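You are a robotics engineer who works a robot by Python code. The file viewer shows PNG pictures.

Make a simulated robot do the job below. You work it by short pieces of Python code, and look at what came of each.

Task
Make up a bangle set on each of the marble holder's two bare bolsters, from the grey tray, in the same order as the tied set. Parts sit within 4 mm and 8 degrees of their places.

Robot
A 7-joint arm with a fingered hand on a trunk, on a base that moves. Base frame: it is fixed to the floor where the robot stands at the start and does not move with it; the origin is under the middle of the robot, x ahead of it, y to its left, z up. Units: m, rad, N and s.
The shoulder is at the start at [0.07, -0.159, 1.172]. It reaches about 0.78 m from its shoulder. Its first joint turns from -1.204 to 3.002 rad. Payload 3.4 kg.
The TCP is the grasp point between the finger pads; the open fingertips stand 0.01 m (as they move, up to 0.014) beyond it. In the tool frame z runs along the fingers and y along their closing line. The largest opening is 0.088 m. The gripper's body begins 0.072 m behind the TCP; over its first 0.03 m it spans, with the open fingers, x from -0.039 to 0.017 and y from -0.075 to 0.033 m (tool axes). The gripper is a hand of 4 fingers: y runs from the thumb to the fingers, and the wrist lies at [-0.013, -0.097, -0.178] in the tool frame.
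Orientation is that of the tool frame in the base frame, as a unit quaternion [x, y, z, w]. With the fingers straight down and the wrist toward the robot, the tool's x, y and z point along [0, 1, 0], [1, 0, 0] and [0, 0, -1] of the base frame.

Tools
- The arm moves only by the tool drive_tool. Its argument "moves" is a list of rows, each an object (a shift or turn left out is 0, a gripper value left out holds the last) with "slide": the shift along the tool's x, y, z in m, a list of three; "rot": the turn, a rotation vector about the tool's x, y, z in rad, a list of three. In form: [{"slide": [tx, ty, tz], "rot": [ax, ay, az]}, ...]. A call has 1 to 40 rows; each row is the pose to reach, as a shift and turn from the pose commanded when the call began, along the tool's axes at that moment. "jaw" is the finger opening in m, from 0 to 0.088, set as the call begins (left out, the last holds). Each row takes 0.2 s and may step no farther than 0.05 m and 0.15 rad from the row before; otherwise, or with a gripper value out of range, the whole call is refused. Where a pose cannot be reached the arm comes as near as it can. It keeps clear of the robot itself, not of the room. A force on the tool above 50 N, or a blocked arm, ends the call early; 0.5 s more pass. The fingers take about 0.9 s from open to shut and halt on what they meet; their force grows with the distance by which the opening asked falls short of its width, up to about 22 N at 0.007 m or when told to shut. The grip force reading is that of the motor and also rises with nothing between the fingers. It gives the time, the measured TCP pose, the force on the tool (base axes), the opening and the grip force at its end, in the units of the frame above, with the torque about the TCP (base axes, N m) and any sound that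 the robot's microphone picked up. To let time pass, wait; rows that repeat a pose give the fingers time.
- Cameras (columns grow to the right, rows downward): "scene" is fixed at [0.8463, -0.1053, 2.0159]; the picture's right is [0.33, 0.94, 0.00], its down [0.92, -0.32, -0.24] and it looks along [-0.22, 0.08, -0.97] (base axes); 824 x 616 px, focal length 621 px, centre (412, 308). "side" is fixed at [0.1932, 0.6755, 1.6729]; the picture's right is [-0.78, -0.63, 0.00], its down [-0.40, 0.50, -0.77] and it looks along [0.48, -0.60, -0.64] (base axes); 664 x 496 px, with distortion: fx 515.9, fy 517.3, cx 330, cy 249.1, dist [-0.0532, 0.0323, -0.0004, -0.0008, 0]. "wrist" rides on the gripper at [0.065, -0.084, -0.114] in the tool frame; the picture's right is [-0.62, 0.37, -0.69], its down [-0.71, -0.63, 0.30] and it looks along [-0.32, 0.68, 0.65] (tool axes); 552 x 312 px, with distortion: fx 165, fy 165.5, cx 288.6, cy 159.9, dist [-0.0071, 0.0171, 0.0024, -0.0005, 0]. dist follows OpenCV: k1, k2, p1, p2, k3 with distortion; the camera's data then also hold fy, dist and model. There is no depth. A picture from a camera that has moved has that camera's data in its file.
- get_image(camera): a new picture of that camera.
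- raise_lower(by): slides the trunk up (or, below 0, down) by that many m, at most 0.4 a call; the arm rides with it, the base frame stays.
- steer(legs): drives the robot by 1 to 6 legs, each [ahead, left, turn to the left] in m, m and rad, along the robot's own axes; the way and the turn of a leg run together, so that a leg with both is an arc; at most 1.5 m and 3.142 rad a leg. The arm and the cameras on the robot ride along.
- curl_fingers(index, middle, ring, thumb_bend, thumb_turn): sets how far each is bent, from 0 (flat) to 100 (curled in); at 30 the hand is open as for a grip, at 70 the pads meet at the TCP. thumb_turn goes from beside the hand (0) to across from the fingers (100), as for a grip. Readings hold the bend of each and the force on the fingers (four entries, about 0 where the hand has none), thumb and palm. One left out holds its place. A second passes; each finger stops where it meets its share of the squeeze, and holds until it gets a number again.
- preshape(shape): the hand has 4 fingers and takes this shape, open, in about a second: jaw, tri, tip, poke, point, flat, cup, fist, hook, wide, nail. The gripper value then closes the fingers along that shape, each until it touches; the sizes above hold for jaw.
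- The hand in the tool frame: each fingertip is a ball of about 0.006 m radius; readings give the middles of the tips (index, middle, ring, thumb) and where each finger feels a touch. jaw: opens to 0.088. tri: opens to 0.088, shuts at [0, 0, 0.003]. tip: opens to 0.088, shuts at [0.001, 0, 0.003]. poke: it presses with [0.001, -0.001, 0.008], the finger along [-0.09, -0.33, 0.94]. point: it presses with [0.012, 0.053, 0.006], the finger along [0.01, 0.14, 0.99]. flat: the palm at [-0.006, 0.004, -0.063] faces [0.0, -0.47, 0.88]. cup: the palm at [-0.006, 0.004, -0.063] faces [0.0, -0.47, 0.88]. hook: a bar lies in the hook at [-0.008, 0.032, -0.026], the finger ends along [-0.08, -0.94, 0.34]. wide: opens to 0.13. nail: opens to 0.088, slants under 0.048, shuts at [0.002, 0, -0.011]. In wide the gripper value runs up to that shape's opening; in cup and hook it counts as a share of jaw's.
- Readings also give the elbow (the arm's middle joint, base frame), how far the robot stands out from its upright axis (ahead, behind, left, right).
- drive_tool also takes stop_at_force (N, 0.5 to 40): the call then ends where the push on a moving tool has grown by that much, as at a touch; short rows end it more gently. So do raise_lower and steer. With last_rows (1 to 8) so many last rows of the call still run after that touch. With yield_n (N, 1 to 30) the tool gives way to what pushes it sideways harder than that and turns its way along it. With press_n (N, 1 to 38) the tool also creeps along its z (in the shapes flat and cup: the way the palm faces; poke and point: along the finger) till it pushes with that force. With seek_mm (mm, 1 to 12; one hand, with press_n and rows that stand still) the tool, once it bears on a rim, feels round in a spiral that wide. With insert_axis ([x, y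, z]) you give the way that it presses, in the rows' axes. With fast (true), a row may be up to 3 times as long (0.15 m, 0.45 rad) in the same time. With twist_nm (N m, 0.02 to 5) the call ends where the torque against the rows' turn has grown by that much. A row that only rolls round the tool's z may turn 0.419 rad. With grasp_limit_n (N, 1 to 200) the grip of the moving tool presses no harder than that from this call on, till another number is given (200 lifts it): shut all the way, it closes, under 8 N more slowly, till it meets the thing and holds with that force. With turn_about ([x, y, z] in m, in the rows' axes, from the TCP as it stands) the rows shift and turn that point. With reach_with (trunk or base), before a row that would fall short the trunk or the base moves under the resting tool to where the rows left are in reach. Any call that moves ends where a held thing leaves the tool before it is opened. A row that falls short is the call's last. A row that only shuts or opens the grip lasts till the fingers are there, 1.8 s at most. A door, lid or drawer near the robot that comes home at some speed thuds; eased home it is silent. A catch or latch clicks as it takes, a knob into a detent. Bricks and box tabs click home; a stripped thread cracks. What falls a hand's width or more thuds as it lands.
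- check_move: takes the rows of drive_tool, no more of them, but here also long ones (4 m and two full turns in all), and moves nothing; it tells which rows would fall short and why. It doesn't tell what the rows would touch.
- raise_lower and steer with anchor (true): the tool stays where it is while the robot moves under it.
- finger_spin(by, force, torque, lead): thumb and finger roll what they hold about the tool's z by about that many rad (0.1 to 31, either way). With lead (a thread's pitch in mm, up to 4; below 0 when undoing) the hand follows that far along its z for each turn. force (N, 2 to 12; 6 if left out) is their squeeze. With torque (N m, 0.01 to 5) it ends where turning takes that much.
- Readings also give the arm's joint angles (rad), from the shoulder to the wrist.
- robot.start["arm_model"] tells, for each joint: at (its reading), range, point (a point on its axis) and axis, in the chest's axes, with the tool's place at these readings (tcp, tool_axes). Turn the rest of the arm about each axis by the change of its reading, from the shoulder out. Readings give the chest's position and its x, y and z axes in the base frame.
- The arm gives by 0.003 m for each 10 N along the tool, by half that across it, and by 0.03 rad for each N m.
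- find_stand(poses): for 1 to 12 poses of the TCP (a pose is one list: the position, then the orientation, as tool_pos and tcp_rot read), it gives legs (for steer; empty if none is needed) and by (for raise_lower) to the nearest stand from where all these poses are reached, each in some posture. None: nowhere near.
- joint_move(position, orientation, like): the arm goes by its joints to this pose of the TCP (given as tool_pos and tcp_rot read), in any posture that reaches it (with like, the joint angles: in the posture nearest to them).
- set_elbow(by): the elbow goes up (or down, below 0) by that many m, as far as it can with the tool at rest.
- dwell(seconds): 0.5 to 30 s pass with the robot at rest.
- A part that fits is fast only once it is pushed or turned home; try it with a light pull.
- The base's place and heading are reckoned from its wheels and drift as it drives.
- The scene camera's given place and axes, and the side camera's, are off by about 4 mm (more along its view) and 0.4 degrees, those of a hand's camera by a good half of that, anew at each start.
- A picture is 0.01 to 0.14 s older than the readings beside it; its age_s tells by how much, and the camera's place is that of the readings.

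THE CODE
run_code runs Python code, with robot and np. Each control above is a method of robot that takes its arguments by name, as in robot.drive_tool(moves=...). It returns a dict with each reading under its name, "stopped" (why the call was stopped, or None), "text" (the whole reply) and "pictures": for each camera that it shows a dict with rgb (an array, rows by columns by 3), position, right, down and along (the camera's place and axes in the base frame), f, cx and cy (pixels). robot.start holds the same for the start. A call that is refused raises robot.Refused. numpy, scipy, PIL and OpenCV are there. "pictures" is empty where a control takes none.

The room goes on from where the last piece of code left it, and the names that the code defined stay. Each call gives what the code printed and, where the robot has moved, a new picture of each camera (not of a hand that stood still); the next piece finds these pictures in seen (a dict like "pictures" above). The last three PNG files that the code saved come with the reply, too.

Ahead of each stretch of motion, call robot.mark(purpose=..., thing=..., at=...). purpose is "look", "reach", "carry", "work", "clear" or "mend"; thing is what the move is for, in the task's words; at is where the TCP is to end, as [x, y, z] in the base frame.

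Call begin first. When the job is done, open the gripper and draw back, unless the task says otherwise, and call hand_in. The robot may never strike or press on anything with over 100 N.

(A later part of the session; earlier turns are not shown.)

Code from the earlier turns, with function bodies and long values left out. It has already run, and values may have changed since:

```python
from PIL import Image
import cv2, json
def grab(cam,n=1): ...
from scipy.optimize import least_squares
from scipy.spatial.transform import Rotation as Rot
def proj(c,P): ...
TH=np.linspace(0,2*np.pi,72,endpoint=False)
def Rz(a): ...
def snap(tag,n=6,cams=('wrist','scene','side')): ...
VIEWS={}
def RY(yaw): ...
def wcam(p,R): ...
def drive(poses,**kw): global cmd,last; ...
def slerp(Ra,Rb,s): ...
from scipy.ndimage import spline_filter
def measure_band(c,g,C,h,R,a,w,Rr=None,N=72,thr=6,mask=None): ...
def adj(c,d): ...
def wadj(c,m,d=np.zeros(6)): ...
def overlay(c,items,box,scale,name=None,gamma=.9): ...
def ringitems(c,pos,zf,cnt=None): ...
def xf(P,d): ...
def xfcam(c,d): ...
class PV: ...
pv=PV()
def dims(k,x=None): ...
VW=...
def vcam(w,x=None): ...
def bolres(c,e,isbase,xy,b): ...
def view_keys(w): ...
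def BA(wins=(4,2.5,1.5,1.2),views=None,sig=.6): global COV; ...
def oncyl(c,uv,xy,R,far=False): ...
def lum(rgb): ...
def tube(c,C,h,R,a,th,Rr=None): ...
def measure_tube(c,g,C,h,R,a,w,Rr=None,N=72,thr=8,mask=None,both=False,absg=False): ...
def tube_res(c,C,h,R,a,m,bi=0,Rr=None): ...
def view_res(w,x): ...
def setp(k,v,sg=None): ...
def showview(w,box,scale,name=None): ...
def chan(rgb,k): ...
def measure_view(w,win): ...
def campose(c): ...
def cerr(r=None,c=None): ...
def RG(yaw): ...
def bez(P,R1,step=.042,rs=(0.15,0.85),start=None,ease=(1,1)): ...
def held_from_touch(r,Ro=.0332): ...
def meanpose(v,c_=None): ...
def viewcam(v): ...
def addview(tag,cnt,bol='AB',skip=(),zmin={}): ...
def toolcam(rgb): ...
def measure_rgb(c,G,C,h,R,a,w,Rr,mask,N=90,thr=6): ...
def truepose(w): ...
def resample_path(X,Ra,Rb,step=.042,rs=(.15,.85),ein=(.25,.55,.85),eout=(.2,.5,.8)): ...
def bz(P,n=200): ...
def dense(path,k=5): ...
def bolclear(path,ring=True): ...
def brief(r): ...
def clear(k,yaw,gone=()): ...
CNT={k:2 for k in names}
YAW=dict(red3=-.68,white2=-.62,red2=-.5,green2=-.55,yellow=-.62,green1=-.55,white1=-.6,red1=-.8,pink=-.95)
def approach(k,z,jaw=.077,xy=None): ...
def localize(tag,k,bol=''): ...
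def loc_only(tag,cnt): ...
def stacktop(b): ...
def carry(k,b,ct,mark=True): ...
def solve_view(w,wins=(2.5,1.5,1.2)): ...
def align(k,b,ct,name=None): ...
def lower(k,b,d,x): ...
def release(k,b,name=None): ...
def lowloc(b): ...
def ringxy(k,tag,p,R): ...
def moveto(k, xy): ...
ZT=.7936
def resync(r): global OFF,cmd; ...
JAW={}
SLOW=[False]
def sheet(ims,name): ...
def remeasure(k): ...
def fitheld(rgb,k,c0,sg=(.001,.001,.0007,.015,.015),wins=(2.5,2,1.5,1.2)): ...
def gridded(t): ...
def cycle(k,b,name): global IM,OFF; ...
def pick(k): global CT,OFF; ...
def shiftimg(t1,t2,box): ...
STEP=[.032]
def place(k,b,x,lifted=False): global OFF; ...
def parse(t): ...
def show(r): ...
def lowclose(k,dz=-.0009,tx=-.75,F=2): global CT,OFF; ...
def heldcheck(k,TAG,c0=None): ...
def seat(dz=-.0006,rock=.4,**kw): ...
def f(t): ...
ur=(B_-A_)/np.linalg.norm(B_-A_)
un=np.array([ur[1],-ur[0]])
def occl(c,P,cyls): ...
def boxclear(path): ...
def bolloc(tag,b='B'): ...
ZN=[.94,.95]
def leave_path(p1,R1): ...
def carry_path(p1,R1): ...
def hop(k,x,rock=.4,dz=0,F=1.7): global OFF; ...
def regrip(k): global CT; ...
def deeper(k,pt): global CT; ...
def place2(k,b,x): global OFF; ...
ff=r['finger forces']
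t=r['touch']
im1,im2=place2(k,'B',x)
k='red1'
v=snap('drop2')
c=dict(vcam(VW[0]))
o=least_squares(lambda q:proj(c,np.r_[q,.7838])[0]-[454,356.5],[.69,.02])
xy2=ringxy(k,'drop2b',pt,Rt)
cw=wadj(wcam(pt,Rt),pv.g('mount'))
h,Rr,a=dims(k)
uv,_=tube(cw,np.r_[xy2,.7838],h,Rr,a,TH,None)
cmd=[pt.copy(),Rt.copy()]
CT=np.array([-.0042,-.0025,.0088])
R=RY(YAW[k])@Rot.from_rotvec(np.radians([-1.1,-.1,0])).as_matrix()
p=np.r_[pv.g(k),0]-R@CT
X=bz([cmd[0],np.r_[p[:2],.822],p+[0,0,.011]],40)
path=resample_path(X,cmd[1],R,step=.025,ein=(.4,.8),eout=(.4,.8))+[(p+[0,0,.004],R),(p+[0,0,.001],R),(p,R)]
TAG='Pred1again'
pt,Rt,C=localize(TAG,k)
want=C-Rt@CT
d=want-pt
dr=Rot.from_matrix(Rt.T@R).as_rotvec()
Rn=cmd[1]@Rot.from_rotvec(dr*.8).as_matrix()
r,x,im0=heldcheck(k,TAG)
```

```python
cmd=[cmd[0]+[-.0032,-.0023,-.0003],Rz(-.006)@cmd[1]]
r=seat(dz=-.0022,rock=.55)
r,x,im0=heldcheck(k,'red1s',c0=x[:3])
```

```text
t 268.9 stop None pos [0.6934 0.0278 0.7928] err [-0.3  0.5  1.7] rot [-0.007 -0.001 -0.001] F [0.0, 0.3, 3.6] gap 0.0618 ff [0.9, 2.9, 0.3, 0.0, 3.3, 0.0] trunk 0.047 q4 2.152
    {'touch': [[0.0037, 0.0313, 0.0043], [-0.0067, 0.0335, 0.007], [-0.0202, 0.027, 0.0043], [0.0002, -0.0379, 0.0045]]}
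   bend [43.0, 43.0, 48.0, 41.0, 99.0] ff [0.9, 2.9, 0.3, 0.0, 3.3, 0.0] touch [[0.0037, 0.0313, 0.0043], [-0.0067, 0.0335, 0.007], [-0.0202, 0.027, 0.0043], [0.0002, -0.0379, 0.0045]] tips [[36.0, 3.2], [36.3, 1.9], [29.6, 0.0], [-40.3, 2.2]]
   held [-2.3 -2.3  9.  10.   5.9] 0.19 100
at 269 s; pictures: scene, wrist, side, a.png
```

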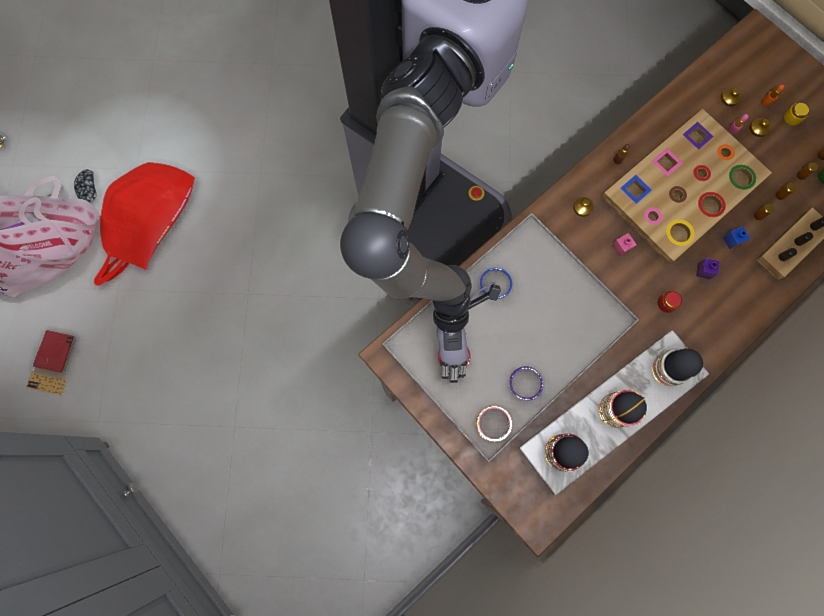

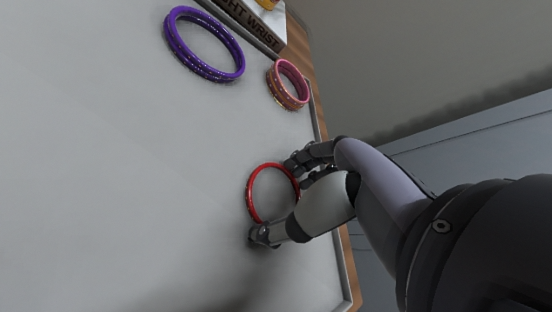

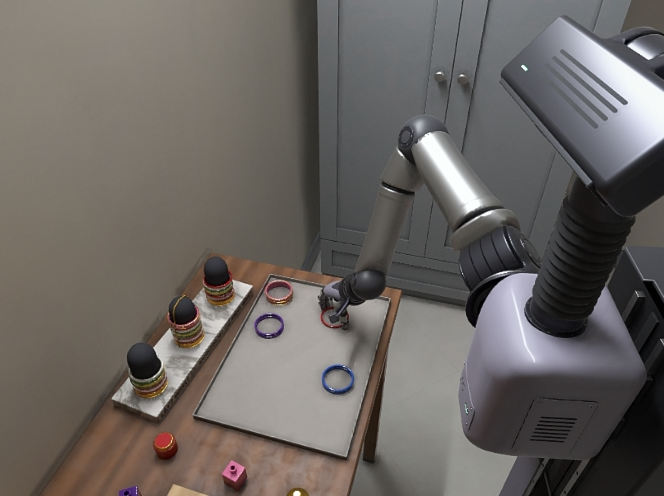

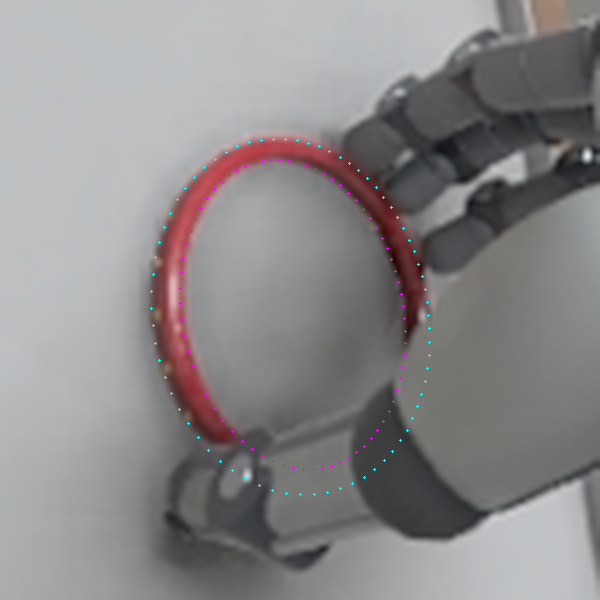

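```python
CT=x[:3].copy()
r=hop(k,x,rock=0,dz=-.001,F=1.8); pt,Rt,x,im=regrip(k)
assert np.abs((Rt.T@(np.r_[pv.g('purple'),.7958]-pt)-x[:3])[:2]).max()<.0025 and pt[2]<.8066
r,x,im0=deeper(k,pt)
ff=r['finger forces']; t=r['touch']; assert ff[4]>2 and ff[0]>.3 and ff[1]>.3 and np.mean([t[0][2],t[1][2],t[3][2]])<.0037
ZN[1]=.95; OFF_B=np.array([-.0003,.0006,-.0005]); CT=np.r_[x[0],CT[1:]]
im1,im2=place2(k,'B',x)
sheet([cv2.resize(i,None,fx=.6,fy=.6,interpolation=cv2.INTER_AREA) for i in (im0,im1,im2)],'a.png')
print(remeasure('purple'))
```

```text
[[0.694, 0.027, 0.79], [0.694, 0.027, 0.79], [0.694, 0.027, 0.793], [0.694, 0.027, 0.796], [0.698, 0.033, 0.805], [0.716, 0.053, 0.814], [0.742, 0.083, 0.819], [0.768, 0.113, 0.82], [0.786, 0.134, 0.818], [0.793, 0.142, 0.814], [0.793, 0.142, 0.806], [0.793, 0.142, 0.804]]
t 271.8 stop None pos [0.7933 0.1429 0.8058] err [0.6 0.8 1.3] rot [-0.007  0.001 -0.009] F [0.8, 0.7, 1.3] gap 0.0618 ff [1.1, 1.2, 0.5, 0.1, 2.2, 0.0] trunk 0.047 q4 1.792
    {'touch': [[0.0038, 0.0308, 0.0039], [-0.008, 0.032, 0.0034], [-0.0213, 0.0275, 0.0042], [-0.0014, -0.0351, 0.0018]]}
   bend [43.0, 43.0, 48.0, 41.0, 99.0] ff [1.1, 1.2, 0.5, 0.1, 2.2, 0.0] touch [[0.0038, 0.0308, 0.0039], [-0.008, 0.032, 0.0034], [-0.0213, 0.0275, 0.0042], [-0.0014, -0.0351, 0.0018]] tips [[36.0, 3.2], [36.3, 1.9], [29.6, 0.0], [-40.0, 2.3]]
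   tool [0.7933 0.1424 0.8054] tool-cmd [0.6 0.3 0.9] 39 purple in tool [-2.9 -2.7  9.6]
   held [-2.5 -2.1  8.9  4.3  5.6] 0.31 94
t 273.2 stop None pos [0.7932 0.1416 0.8037] err [ 0.5 -0.5  1.4] rot [-0.007  0.001 -0.009] F [0.6, -0.4, -0.7] gap 0.069 ff [0.0, 0.0, 0.0, 0.0, 0.0, 0.0] trunk 0.047 q4 1.787
   bend [38.0, 38.0, 38.0, 39.0, 99.0] ff [0.0, 0.0, 0.0, 0.0, 0.0, 0.0] touch None tips [[42.1, 3.6], [41.1, 3.0], [41.8, 1.6], [-43.1, 2.1]]
t 274.2 stop None pos [0.7933 0.1416 0.8037] err [ 0.6 -0.5  1.4] rot [-0.007  0.001 -0.009] F [-0.21, -0.09, 0.07] gap 0.0632 ff [2.6, 1.0, 0.7, 0.0, 3.8, 0.0] trunk 0.047 q4 1.787
    {'touch': [[0.0045, 0.0335, 0.0032], [-0.008, 0.033, 0.0029], [-0.019, 0.0296, 0.0005], [-0.0021, -0.0334, 0.0023]]}
   bend [42.0, 41.0, 45.0, 42.0, 99.0] ff [2.6, 1.0, 0.7, 0.0, 3.8, 0.0] touch [[0.0045, 0.0335, 0.0032], [-0.008, 0.033, 0.0029], [-0.019, 0.0296, 0.0005], [-0.0021, -0.0334, 0.0023]] tips [[37.3, 3.7], [37.6, 2.9], [32.9, 0.2], [-38.3, 2.9]]
   held [-2.8 -0.   6.9 -2.5  4.3] 0.21 95
t 278.1 stop None pos [0.863  0.4135 0.9325] err [ 0.8  1.2 -0.5] rot [ 0.001  0.    -0.009] F [0.1, -0.6, -0.3] gap 0.0627 ff [2.1, 1.3, 0.0, 0.1, 3.2, 0.1] trunk 0.047 q4 0.942
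    {'touch': [[0.0046, 0.033, 0.0026], [-0.008, 0.0342, 0.0025], None, [-0.0017, -0.0324, 0.0016]]}
align B bolster pts 24 0.32 held [ -2.8  -0.2   6.7 -15.1  16.4] 0.29 94 tool-cmd [-0.2  0.6 -1.1] need [-0.4  0.1]
t 280.1 stop None pos [0.8618 0.4117 0.8656] err [-0.1 -0.7 -0.8] rot [ 0.001  0.    -0.009] F [-0.5, 0.0, 1.1] gap 0.0624 ff [2.0, 1.1, 0.1, 0.0, 3.7, 0.0] trunk 0.047 q4 0.827
    {'touch': [[0.0039, 0.0328, 0.003], [-0.008, 0.0325, 0.0029], None, [-0.0021, -0.0328, 0.0022]]}
t 281.3 stop None pos [0.863  0.4102 0.8654] err [ 1.1 -2.2 -1. ] rot [ 0.001  0.    -0.009] F [-0.16, 0.23, 0.11] gap 0.0758 ff [0.0, 0.1, 0.0, 0.0, 0.1, 0.1] trunk 0.047 q4 0.827
   remeasure scene purple shift [-0.3  0. ] 153 0.34
(array([0.7898, 0.1401]), 153)
at 281 s; pictures: scene, wrist, side, b.png, a.png
```

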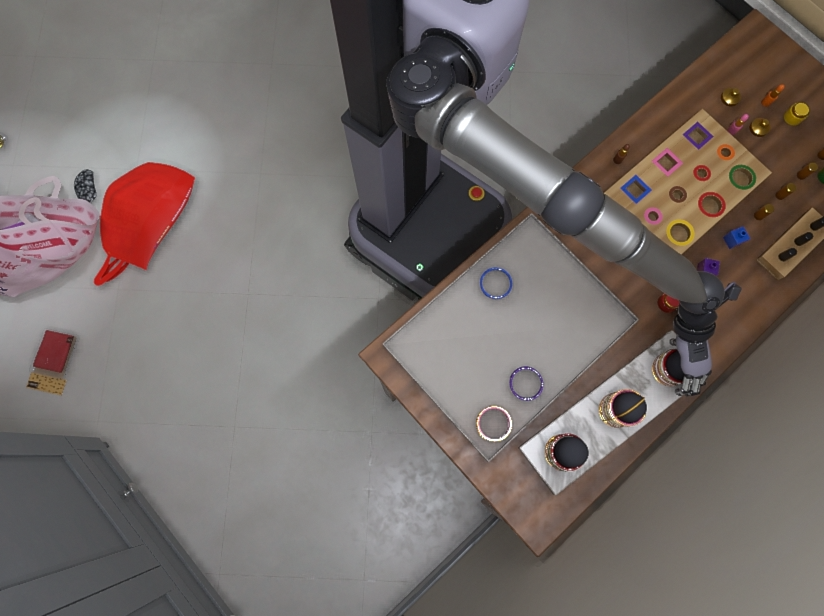

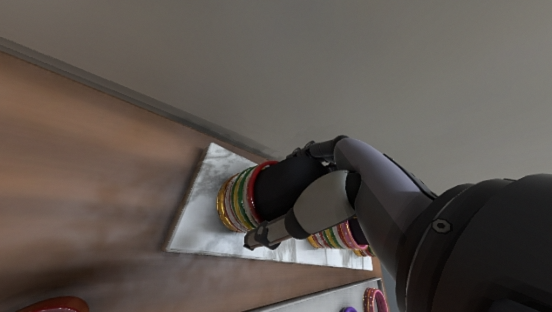

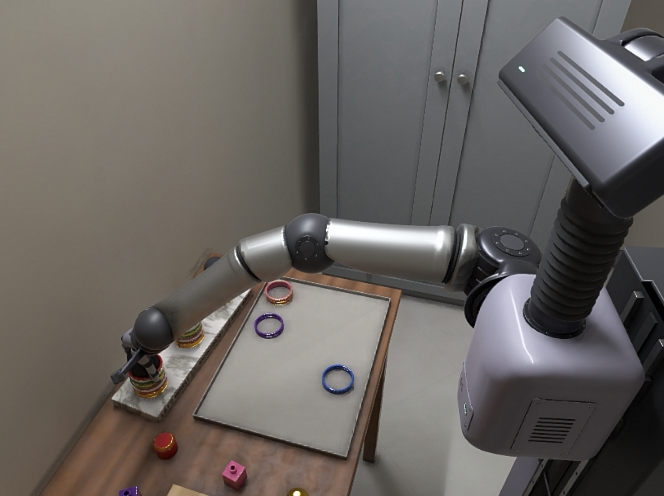

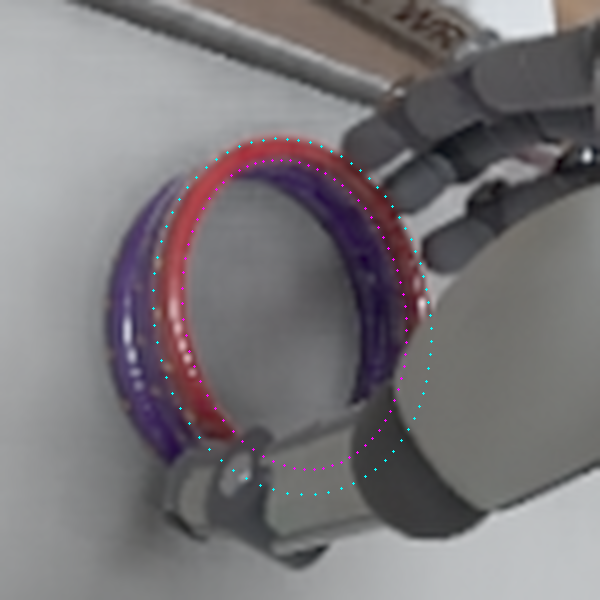

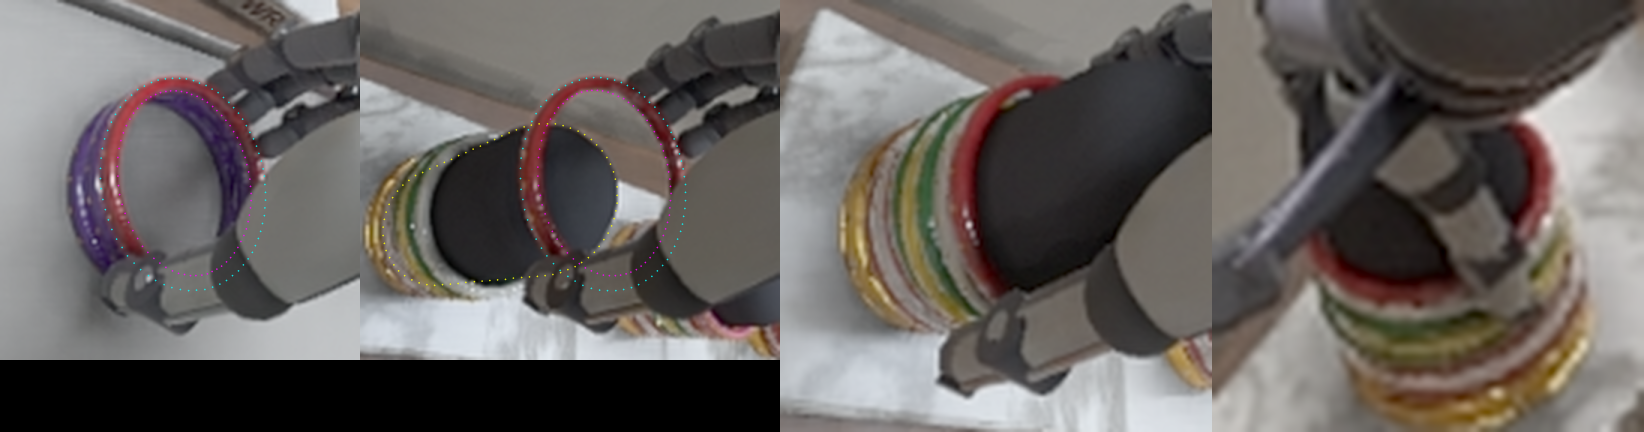

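```python
k='pink'; h,Rr,a=dims(k); ims=[]
print([w['tag'] for w in VW][-8:]); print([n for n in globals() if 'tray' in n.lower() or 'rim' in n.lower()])
def fitpile(c,x0):
    G=[spline_filter(c['rgb'][...,i].astype(float),3) for i in range(3)]; x=x0.copy(); out=[]
    return x
for w in VW:
    if w['tag'] in ('Pred1again','Pgreen11_83','Pwhite11_97'):
        c=dict(vcam(w)); c['rgb']=VIEWS[w['tag']]['wrist']['rgb']; it=[]
        for j,col in ((.5,(0,255,255)),(1.5,(255,255,0))):
            uv,_=tube(c,np.r_[pv.g(k),pv.g('zf')[0]+j*h],h,Rr,a,TH,None); it+=[(uv[0],col),(uv[1],col)]
        u=proj(c,np.r_[pv.g(k),.79])[0].astype(int); ims.append(overlay(c,it,(u[0]-35,u[1]-35,u[0]+35,u[1]+35),8,None,.7))
Image.fromarray(np.hstack(ims)).save('a.png')
c=dict(vcam(VW[0])); c['rgb']=grab('scene',6)['rgb']
# rectified top view of the corner, at rim height, 6 px per mm
gx,gy=np.meshgrid(np.arange(-.075,.075,1/6000),np.arange(.075,-.075,-1/6000)); P=pv.g(k)+gx.reshape(-1,1)*un+gy.reshape(-1,1)*ur
uv=proj(c,np.c_[P,np.full(len(P),.789)]).reshape(*gx.shape,2).astype(np.float32)
im=np.clip(cv2.remap(c['rgb'].astype(np.float32),uv[...,0],uv[...,1],cv2.INTER_LANCZOS4),0,255).astype(np.uint8).copy()
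cv2.circle(im,(450,450),int(33.7*6),(0,255,255),1)
for yaw,col in ((-.95,(255,255,0)),):
    R=RG(yaw)
    for t in ((.005,.0435),(-.009,.0435),(-.023,.0435),(0,-.0435)):
        q=(R@(np.r_[t,0]-[-.003,-.0013,0]))[:2]; cv2.circle(im,(int(450+q@un*6000),int(450-q@ur*6000)),39,col,1)
for s in range(0,900,60): cv2.line(im,(s+30,445),(s+30,455),(255,0,0),1); cv2.line(im,(445,s+30),(455,s+30),(255,0,0),1)
Image.fromarray(im).save('b.png')
```

```text
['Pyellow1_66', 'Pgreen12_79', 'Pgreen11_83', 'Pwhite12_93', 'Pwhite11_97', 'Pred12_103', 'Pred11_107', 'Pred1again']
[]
at 281 s; pictures: a.png, b.png
```

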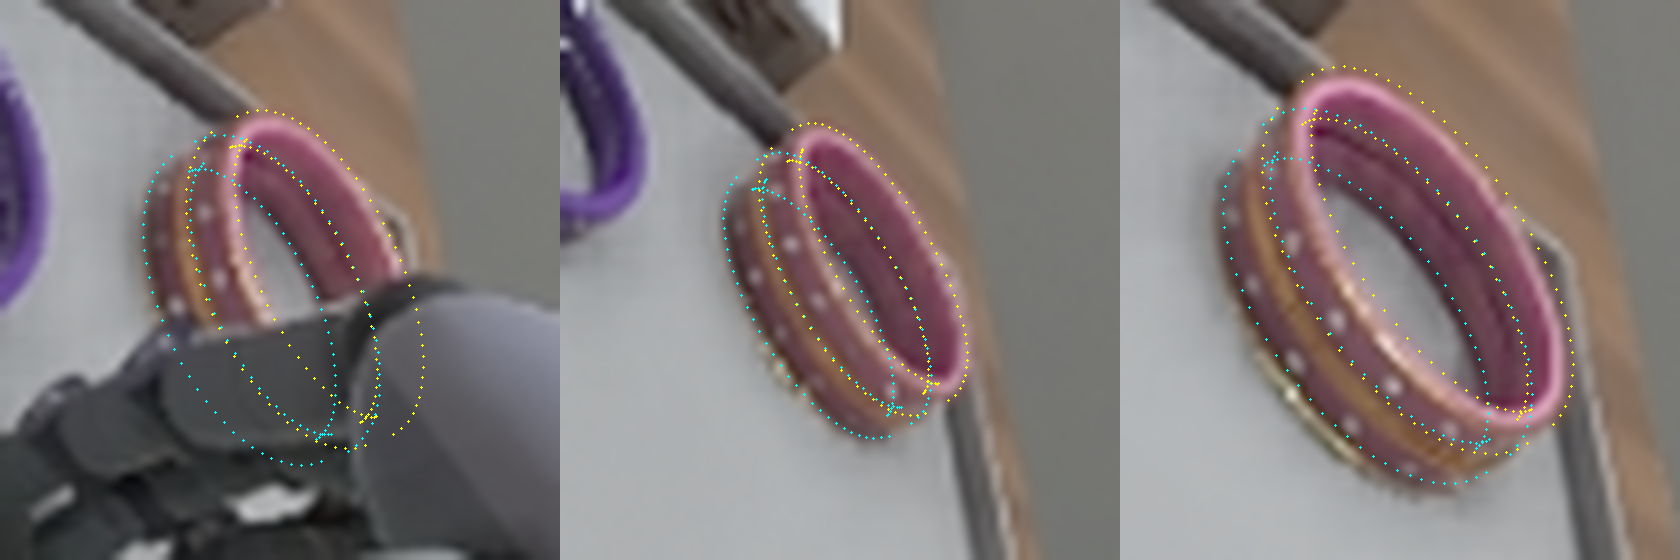

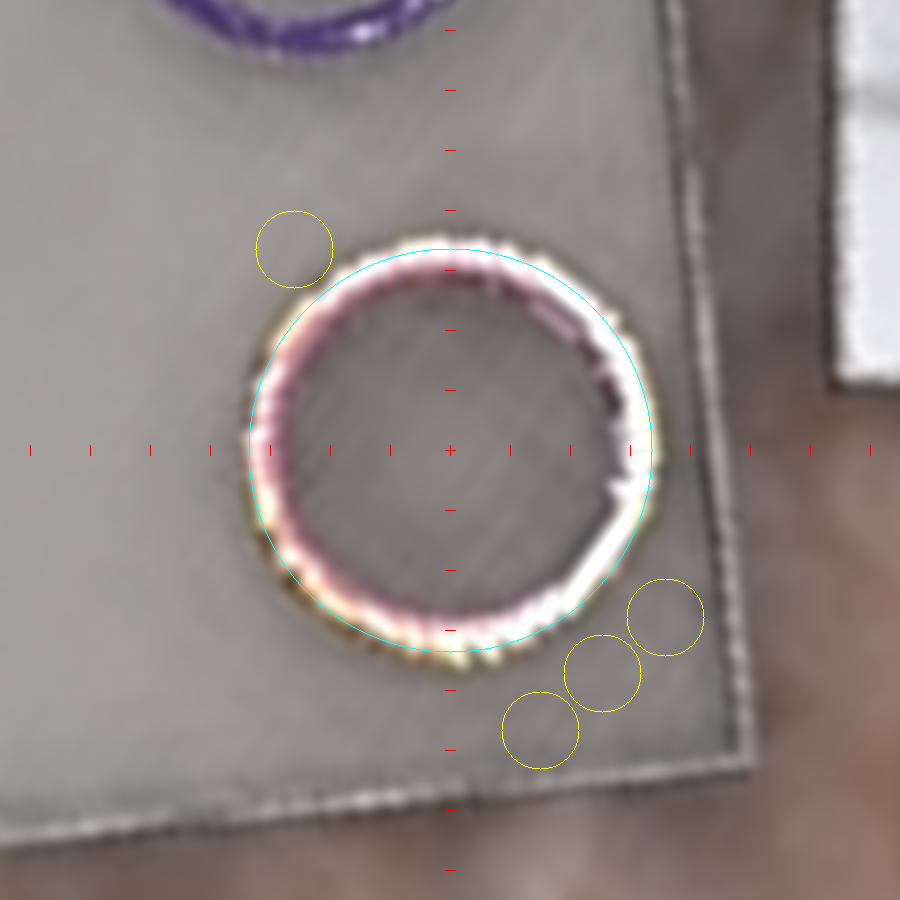

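```python
_rp=resample_path
def resample_path(X,Ra,Rb,step=.042,**kw):
    while True:
        out=_rp(X,Ra,Rb,step=step,**kw); Rs=[Ra]+[q[1] for q in out]
        if max(Rot.from_matrix(a.T@b).magnitude() for a,b in zip(Rs,Rs[1:]))<.135: return out
        step*=.92
cmd[1]=Rz(-.005)@cmd[1]
k='pink'; moveto(k,pv.g(k)+[-.0011,0]); YAW[k]=-.93; JAW[k]=.077; ZN[:]=[.94,.95]; OFF=OFF_P=np.array([.0002,-.0003,.0003])
z=ZT+.009; CT=np.array([-.003,-.0013,z-(pv.g('zf')[0]+1.5*dims(k)[0])])
r=approach(k,z,jaw=.077); assert r['stopped'] is None; show(r)
v=snap('Ppink2'); pt,Rt=meanpose(v,cmd); c=wadj(wcam(pt,Rt),pv.g('mount')); c['rgb']=v['wrist']['rgb']; it=[]
for j,col in ((.5,(0,255,255)),(1.5,(255,255,0))):
    uv,_=tube(c,np.r_[pv.g(k),pv.g('zf')[0]+j*h],h,Rr,a,TH,None); it+=[(uv[0],col),(uv[1],col)]
overlay(c,it,(215,125,345,255),7,'a.png',.6)
x,sd,e,n,it=fitheld(v['wrist']['rgb'],k,CT); print(np.round(x*1000,1),e,n,CT)
```

```text
t 285.2 stop None pos [0.847 0.051 0.803] err [ 2.5 -2.4  0.7] rot [ 0.001 -0.002  0.001] F [0.9, 0.8, 0.4] gap 0.0761 ff [0.0, 0.0, 0.1, 0.1, 0.0, 0.0] trunk 0.047 q4 1.545
   bend [35.0, 35.0, 35.0, 35.0, 98.0] ff [0.0, 0.0, 0.1, 0.1, 0.0, 0.0] touch None tips [[43.9, 3.0], [44.2, 2.8], [44.7, 1.1], [-46.3, 2.5]]
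[-3.2 -2.7  7.4 16.8 -1.8] 0.17554904018867024 82 [-0.003  -0.0013  0.0068]
at 285 s; pictures: scene, wrist, side, a.png
```

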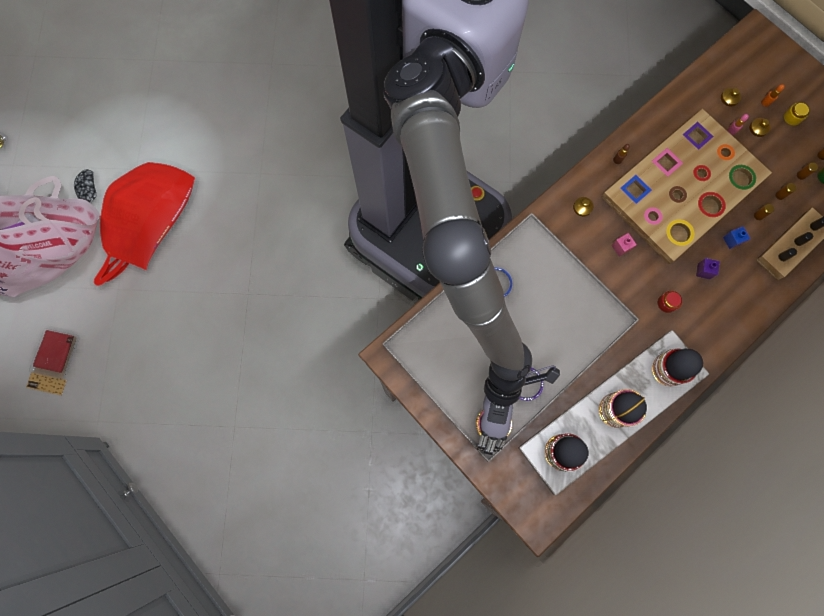

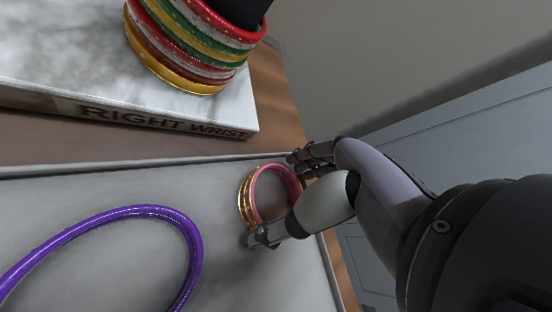

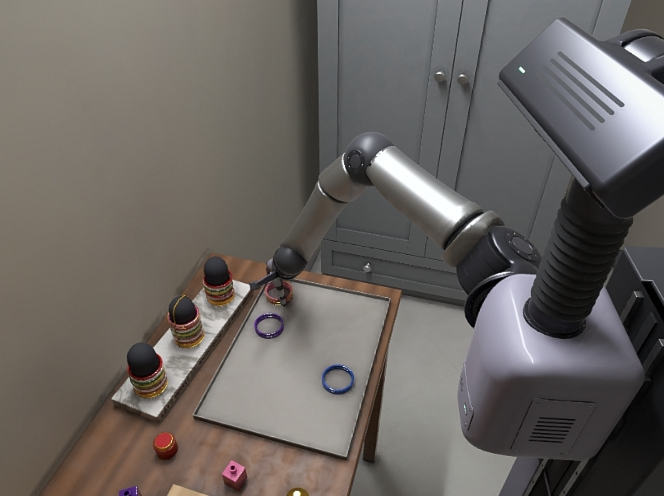

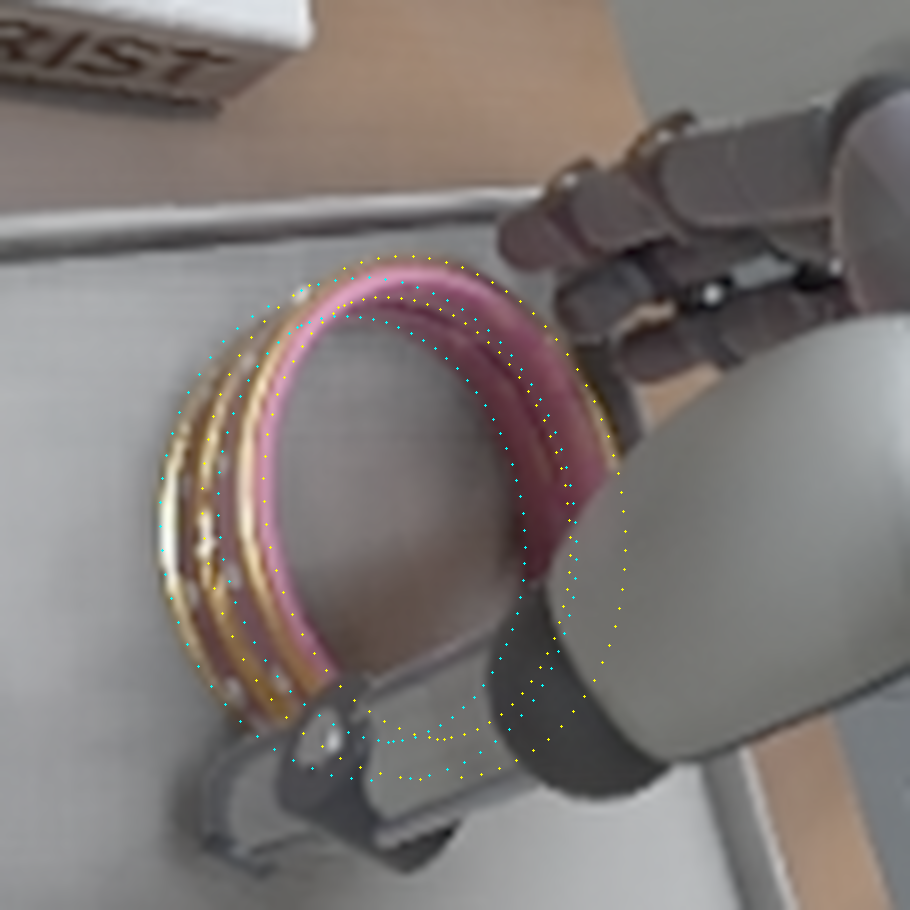

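```python
PINKPOSE=(pt,Rt,x.copy(),[cmd[0].copy(),cmd[1].copy()])
r=drive([tuple(cmd)],jaw=.058,grasp_limit_n=3); show(r)
CT=np.array([-.003,-.0015,.0072]); r,x,im0=heldcheck(k,'pink2'); IM=[im0]
ff=r['finger forces']; t=r['touch']; assert ff[4]>2 and ff[0]+ff[1]>1.5
YP=-.6; OFF_B=np.array([.0002,.0004,-.0001])
im1,im2=place(k,'A',x)
sheet([cv2.resize(i,None,fx=.6,fy=.6,interpolation=cv2.INTER_AREA) for i in (im0,im1,im2)],'a.png')
```

```text
t 286.5 stop None pos [0.8469 0.0512 0.8029] err [ 2.4 -2.2  0.6] rot [ 0.001 -0.002  0.001] F [0.11, 0.09, 0.14] gap 0.0601 ff [2.2, 0.8, 0.5, 0.0, 3.4, 0.0] trunk 0.047 q4 1.545
    {'touch': [[0.0054, 0.0319, 0.003], [-0.0082, 0.0331, 0.0031], [-0.0197, 0.028, 0.0003], [-0.0003, -0.0339, 0.0019]]}
   bend [42.0, 41.0, 47.0, 43.0, 99.0] ff [2.2, 0.8, 0.5, 0.0, 3.4, 0.0] touch [[0.0054, 0.0319, 0.003], [-0.0082, 0.0331, 0.0031], [-0.0197, 0.028, 0.0003], [-0.0003, -0.0339, 0.0019]] tips [[36.2, 2.8], [37.7, 3.1], [31.6, 0.3], [-38.2, 2.0]]
   held [-3.2 -2.8  7.8 11.1 18.9] 0.49 80
t 289.1 stop None pos [0.9412 0.1521 0.9339] err [ 1.5 -1.8  0.7] rot [-0.004  0.004  0.004] F [-0.4, -1.0, 0.2] gap 0.0601 ff [2.1, 0.8, 0.5, 0.0, 3.3, 0.0] trunk 0.047 q4 1.192
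    {'touch': [[0.0048, 0.0321, 0.0029], [-0.0089, 0.0329, 0.0026], [-0.0201, 0.0268, 0.0005], [0.0004, -0.0334, 0.0022]]}
align A bolster pts 20 0.18 held [-3.2 -2.   7.6 -7.   7.5] 0.33 84 tool-cmd [ 1.3 -0.6 -0.2] need [-1.5  1.2]
t 290.9 stop None pos [0.9401 0.1535 0.8735] err [ 1.5 -1.2 -1.4] rot [-0.004  0.004  0.004] F [-1.0, 0.1, 0.6] gap 0.0598 ff [1.9, 0.7, 0.2, 0.0, 3.6, 0.0] trunk 0.047 q4 1.122
    {'touch': [[0.0048, 0.0317, 0.0028], [-0.0086, 0.0325, 0.0024], [-0.02, 0.0262, -0.0002], [-0.0001, -0.0341, 0.0019]]}
t 292.1 stop None pos [0.9403 0.1534 0.8735] err [ 1.7 -1.3 -1.4] rot [-0.004  0.004  0.004] F [-0.17, 0.3, 0.16] gap 0.0751 ff [0.0, 0.0, 0.0, 0.0, 0.1, 0.0] trunk 0.047 q4 1.121
   remeasure scene pink shift [ 0.2 -0.6] 158 0.2
at 292 s; pictures: scene, wrist, side, a.png
```

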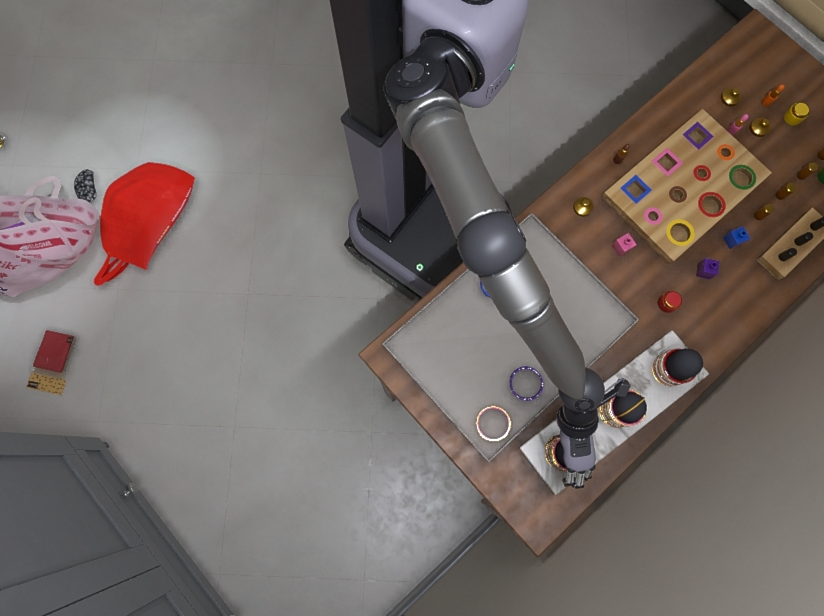

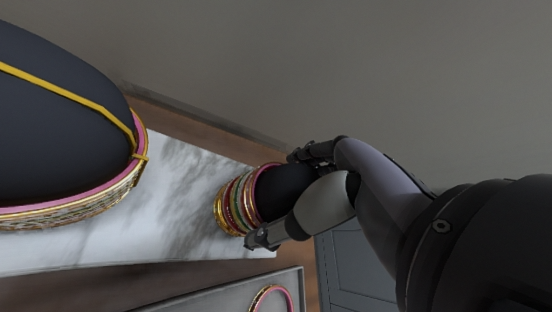

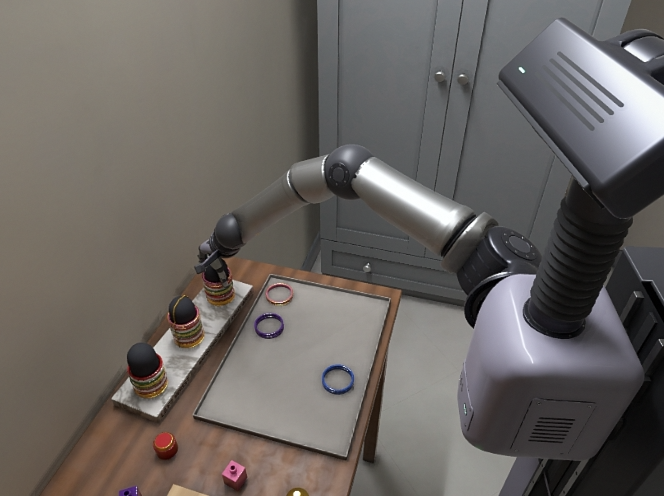

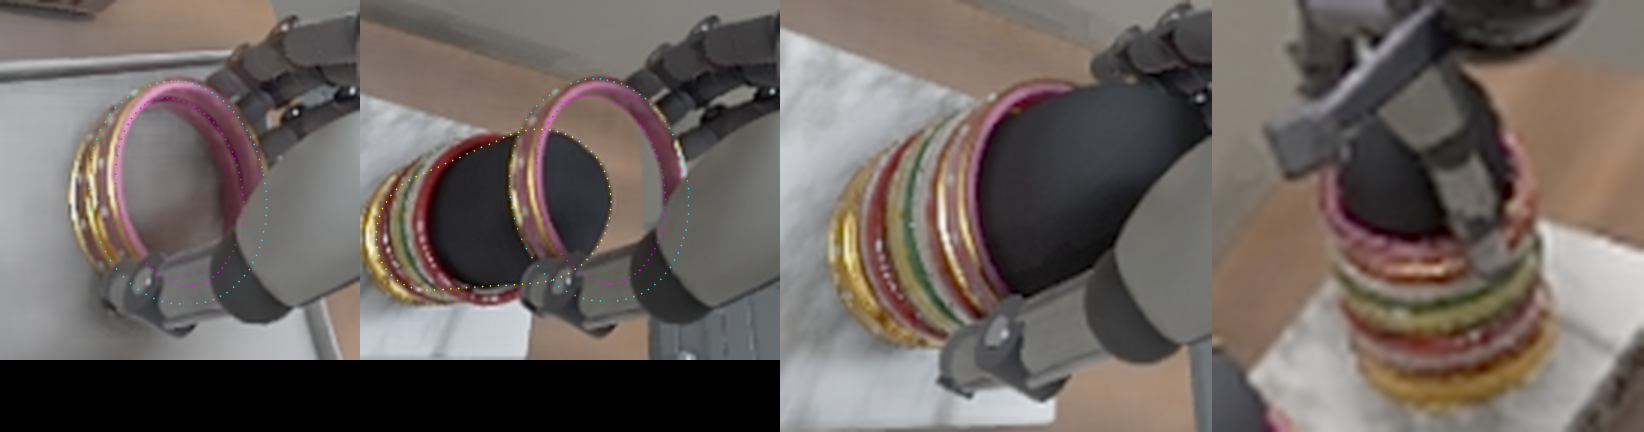

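```python
xy,n=remeasure(k); moveto(k,xy); OFF=OFF_P=np.array([.0013,-.0012,.0002])
z=ZT+.0008; CT=np.array([-.003,0,z-(pv.g('zf')[0]+.5*dims(k)[0])])
r=approach(k,z,jaw=.076); assert r['stopped'] is None; show(r)
v=snap('Ppink1'); x,sd,e,n,it=fitheld(v['wrist']['rgb'],k,CT,sg=(.0015,.0015,.0008,.015,.015),wins=(3,2,1.5,1.2)); print(np.round(x*1000,1),e,n,CT)
im=overlay(v['wrist'],it,(215,125,345,255),7,'a.png',.6)
```

```text
remeasure scene pink shift [ 0.2 -0.6] 158 0.2
t 295.1 stop None pos [0.845  0.0525 0.7951] err [ 2.5 -1.9  0.9] rot [-0.003 -0.002  0.003] F [0.0, 0.4, 0.5] gap 0.076 ff [0.0, 0.1, 0.0, 0.0, 0.0, 0.0] trunk 0.047 q4 1.531
   bend [36.0, 35.0, 35.0, 35.0, 98.0] ff [0.0, 0.1, 0.0, 0.0, 0.0, 0.0] touch None tips [[43.7, 3.2], [43.6, 3.3], [44.9, 0.9], [-45.0, 2.5]]
[-3.6 -0.7  9.4 24.3  2.5] 0.2972973460161742 92 [-0.003   0.      0.0086]
at 295 s; pictures: scene, wrist, side, a.png
```

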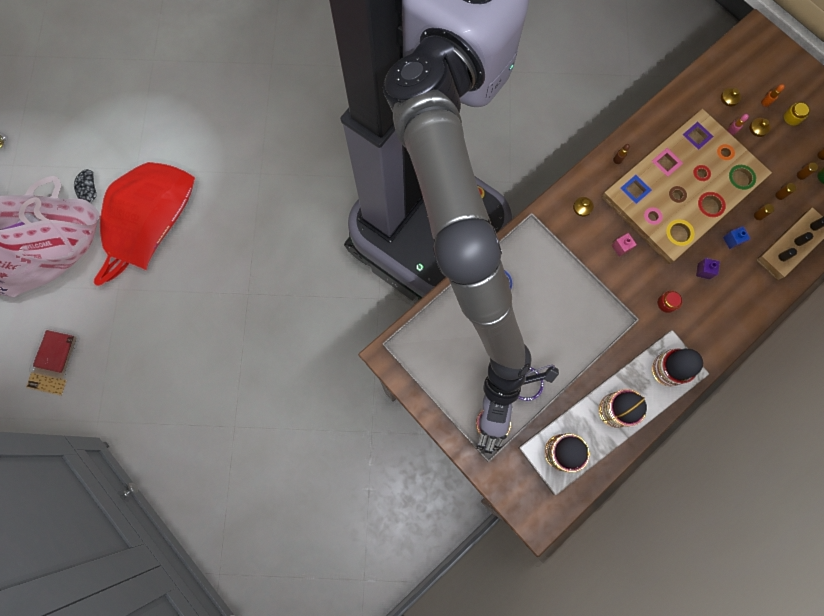

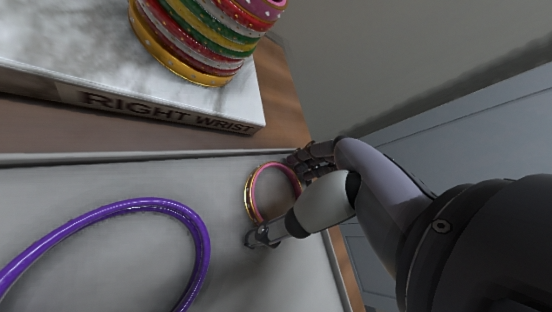

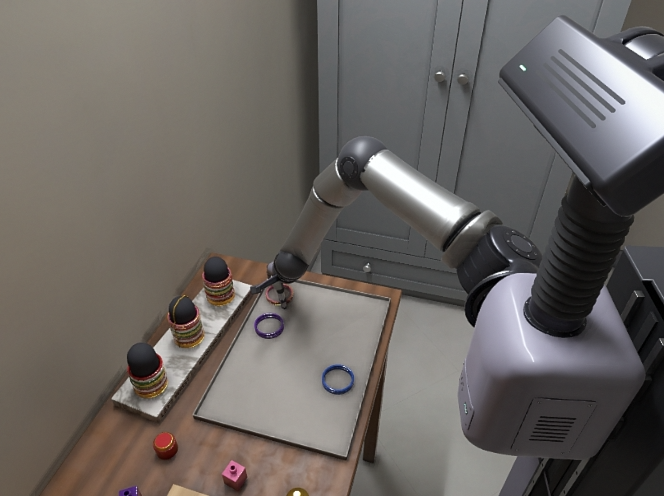

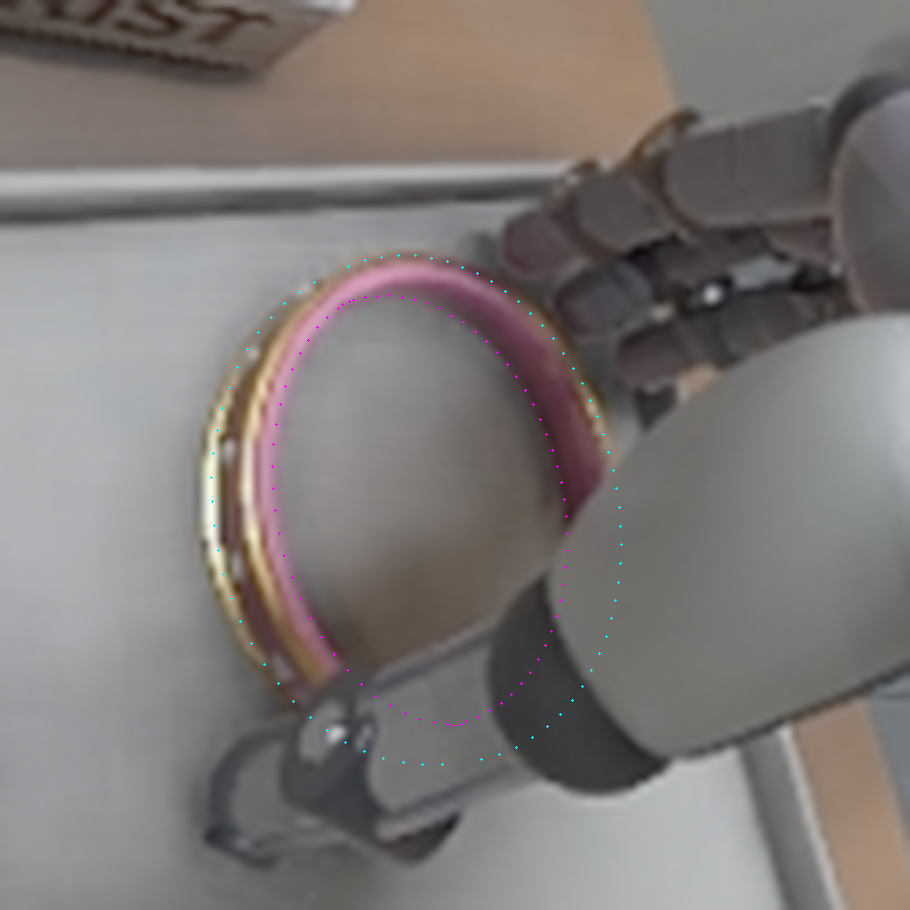

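```python
r=drive([(cmd[0]-[0,0,.001],cmd[1])]*5,jaw=.058,grasp_limit_n=3); show(r)
CT=np.array([-.0035,-.002,.0084]); r,x,im0=heldcheck(k,'pink1'); IM=[im0]
ff=r['finger forces']; t=r['touch']; assert ff[4]>2 and ff[0]>.3 and ff[1]>.3 and np.mean([t[0][2],t[1][2],t[3][2]])<.0036
YP=-.5; OFF_B=np.array([.0003,.0003,-.0005]); OFF=OFF_B; SLOW[0]=False; STEP[0]=.043
r=carry(k,'B',.7*x[:3]+.3*CT); assert r['stopped'] is None; CNT[k]=0
d,x,im1=align(k,'B',x[:3]); assert np.abs(d).max()<.0045 and r['finger forces'][4]>.5 and np.abs(x[3:]).max()<.1
r=lower(k,'B',d*.7,x); assert r['stopped'] is None
im2=release(k,'B')
sheet([cv2.resize(i,None,fx=.6,fy=.6,interpolation=cv2.INTER_AREA) for i in (im0,im1,im2)],'a.png')
```

```text
t 296.3 stop None pos [0.8453 0.0527 0.7944] err [ 2.8 -1.7  1.2] rot [-0.003 -0.002  0.003] F [0.3, 0.21, 0.1] gap 0.066 ff [2.0, 0.5, 0.5, 0.1, 2.9, 0.0] trunk 0.047 q4 1.527
    {'touch': [[0.0045, 0.0325, 0.0041], [-0.0093, 0.0321, 0.0033], [-0.02, 0.0264, 0.0009], [0.0006, -0.0338, 0.0022]]}
   bend [42.0, 41.0, 47.0, 39.0, 99.0] ff [2.0, 0.5, 0.5, 0.1, 2.9, 0.0] touch [[0.0045, 0.0325, 0.0041], [-0.0093, 0.0321, 0.0033], [-0.02, 0.0264, 0.0009], [0.0006, -0.0338, 0.0022]] tips [[36.3, 3.8], [36.6, 3.3], [31.4, -0.5], [-39.2, 2.8]]
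   held [-4.2 -1.5  8.8 17.6 -0.6] 0.3 89
t 299.8 stop None pos [0.8635 0.414  0.9355] err [0.7 0.3 0.8] rot [-0.002 -0.002 -0.004] F [-0.9, 0.0, 0.1] gap 0.0644 ff [1.9, 0.5, 0.5, 0.0, 2.9, 0.0] trunk 0.047 q4 0.939
    {'touch': [[0.0059, 0.0323, 0.0036], [-0.0084, 0.0325, 0.0037], [-0.0208, 0.0269, 0.0002], [0.0, -0.0338, 0.0032]]}
align B bolster pts 20 0.22 held [-3.4 -0.9  8.8 13.9  8.9] 0.24 95 tool-cmd [0.4 0.1 0.1] need [-0.9 -0.2]
t 301.9 stop None pos [0.8633 0.4136 0.8768] err [1.1 0.1 0.2] rot [-0.002 -0.002 -0.004] F [0.6, 0.0, 0.3] gap 0.0644 ff [1.8, 0.6, 0.5, 0.1, 2.8, 0.0] trunk 0.047 q4 0.841
    {'touch': [[0.0052, 0.0315, 0.0041], [-0.0085, 0.0312, 0.0029], [-0.0204, 0.0277, 0.0003], [0.0003, -0.0347, 0.0026]]}
t 302.9 stop None pos [0.8632 0.4126 0.8753] err [ 1.  -0.9 -1.3] rot [-0.002 -0.002 -0.004] F [0.07, 0.05, -0.2] gap 0.0763 ff [0.0, 0.0, 0.1, 0.1, 0.0, 0.0] trunk 0.047 q4 0.845
at 303 s; pictures: scene, wrist, side, a.png
```

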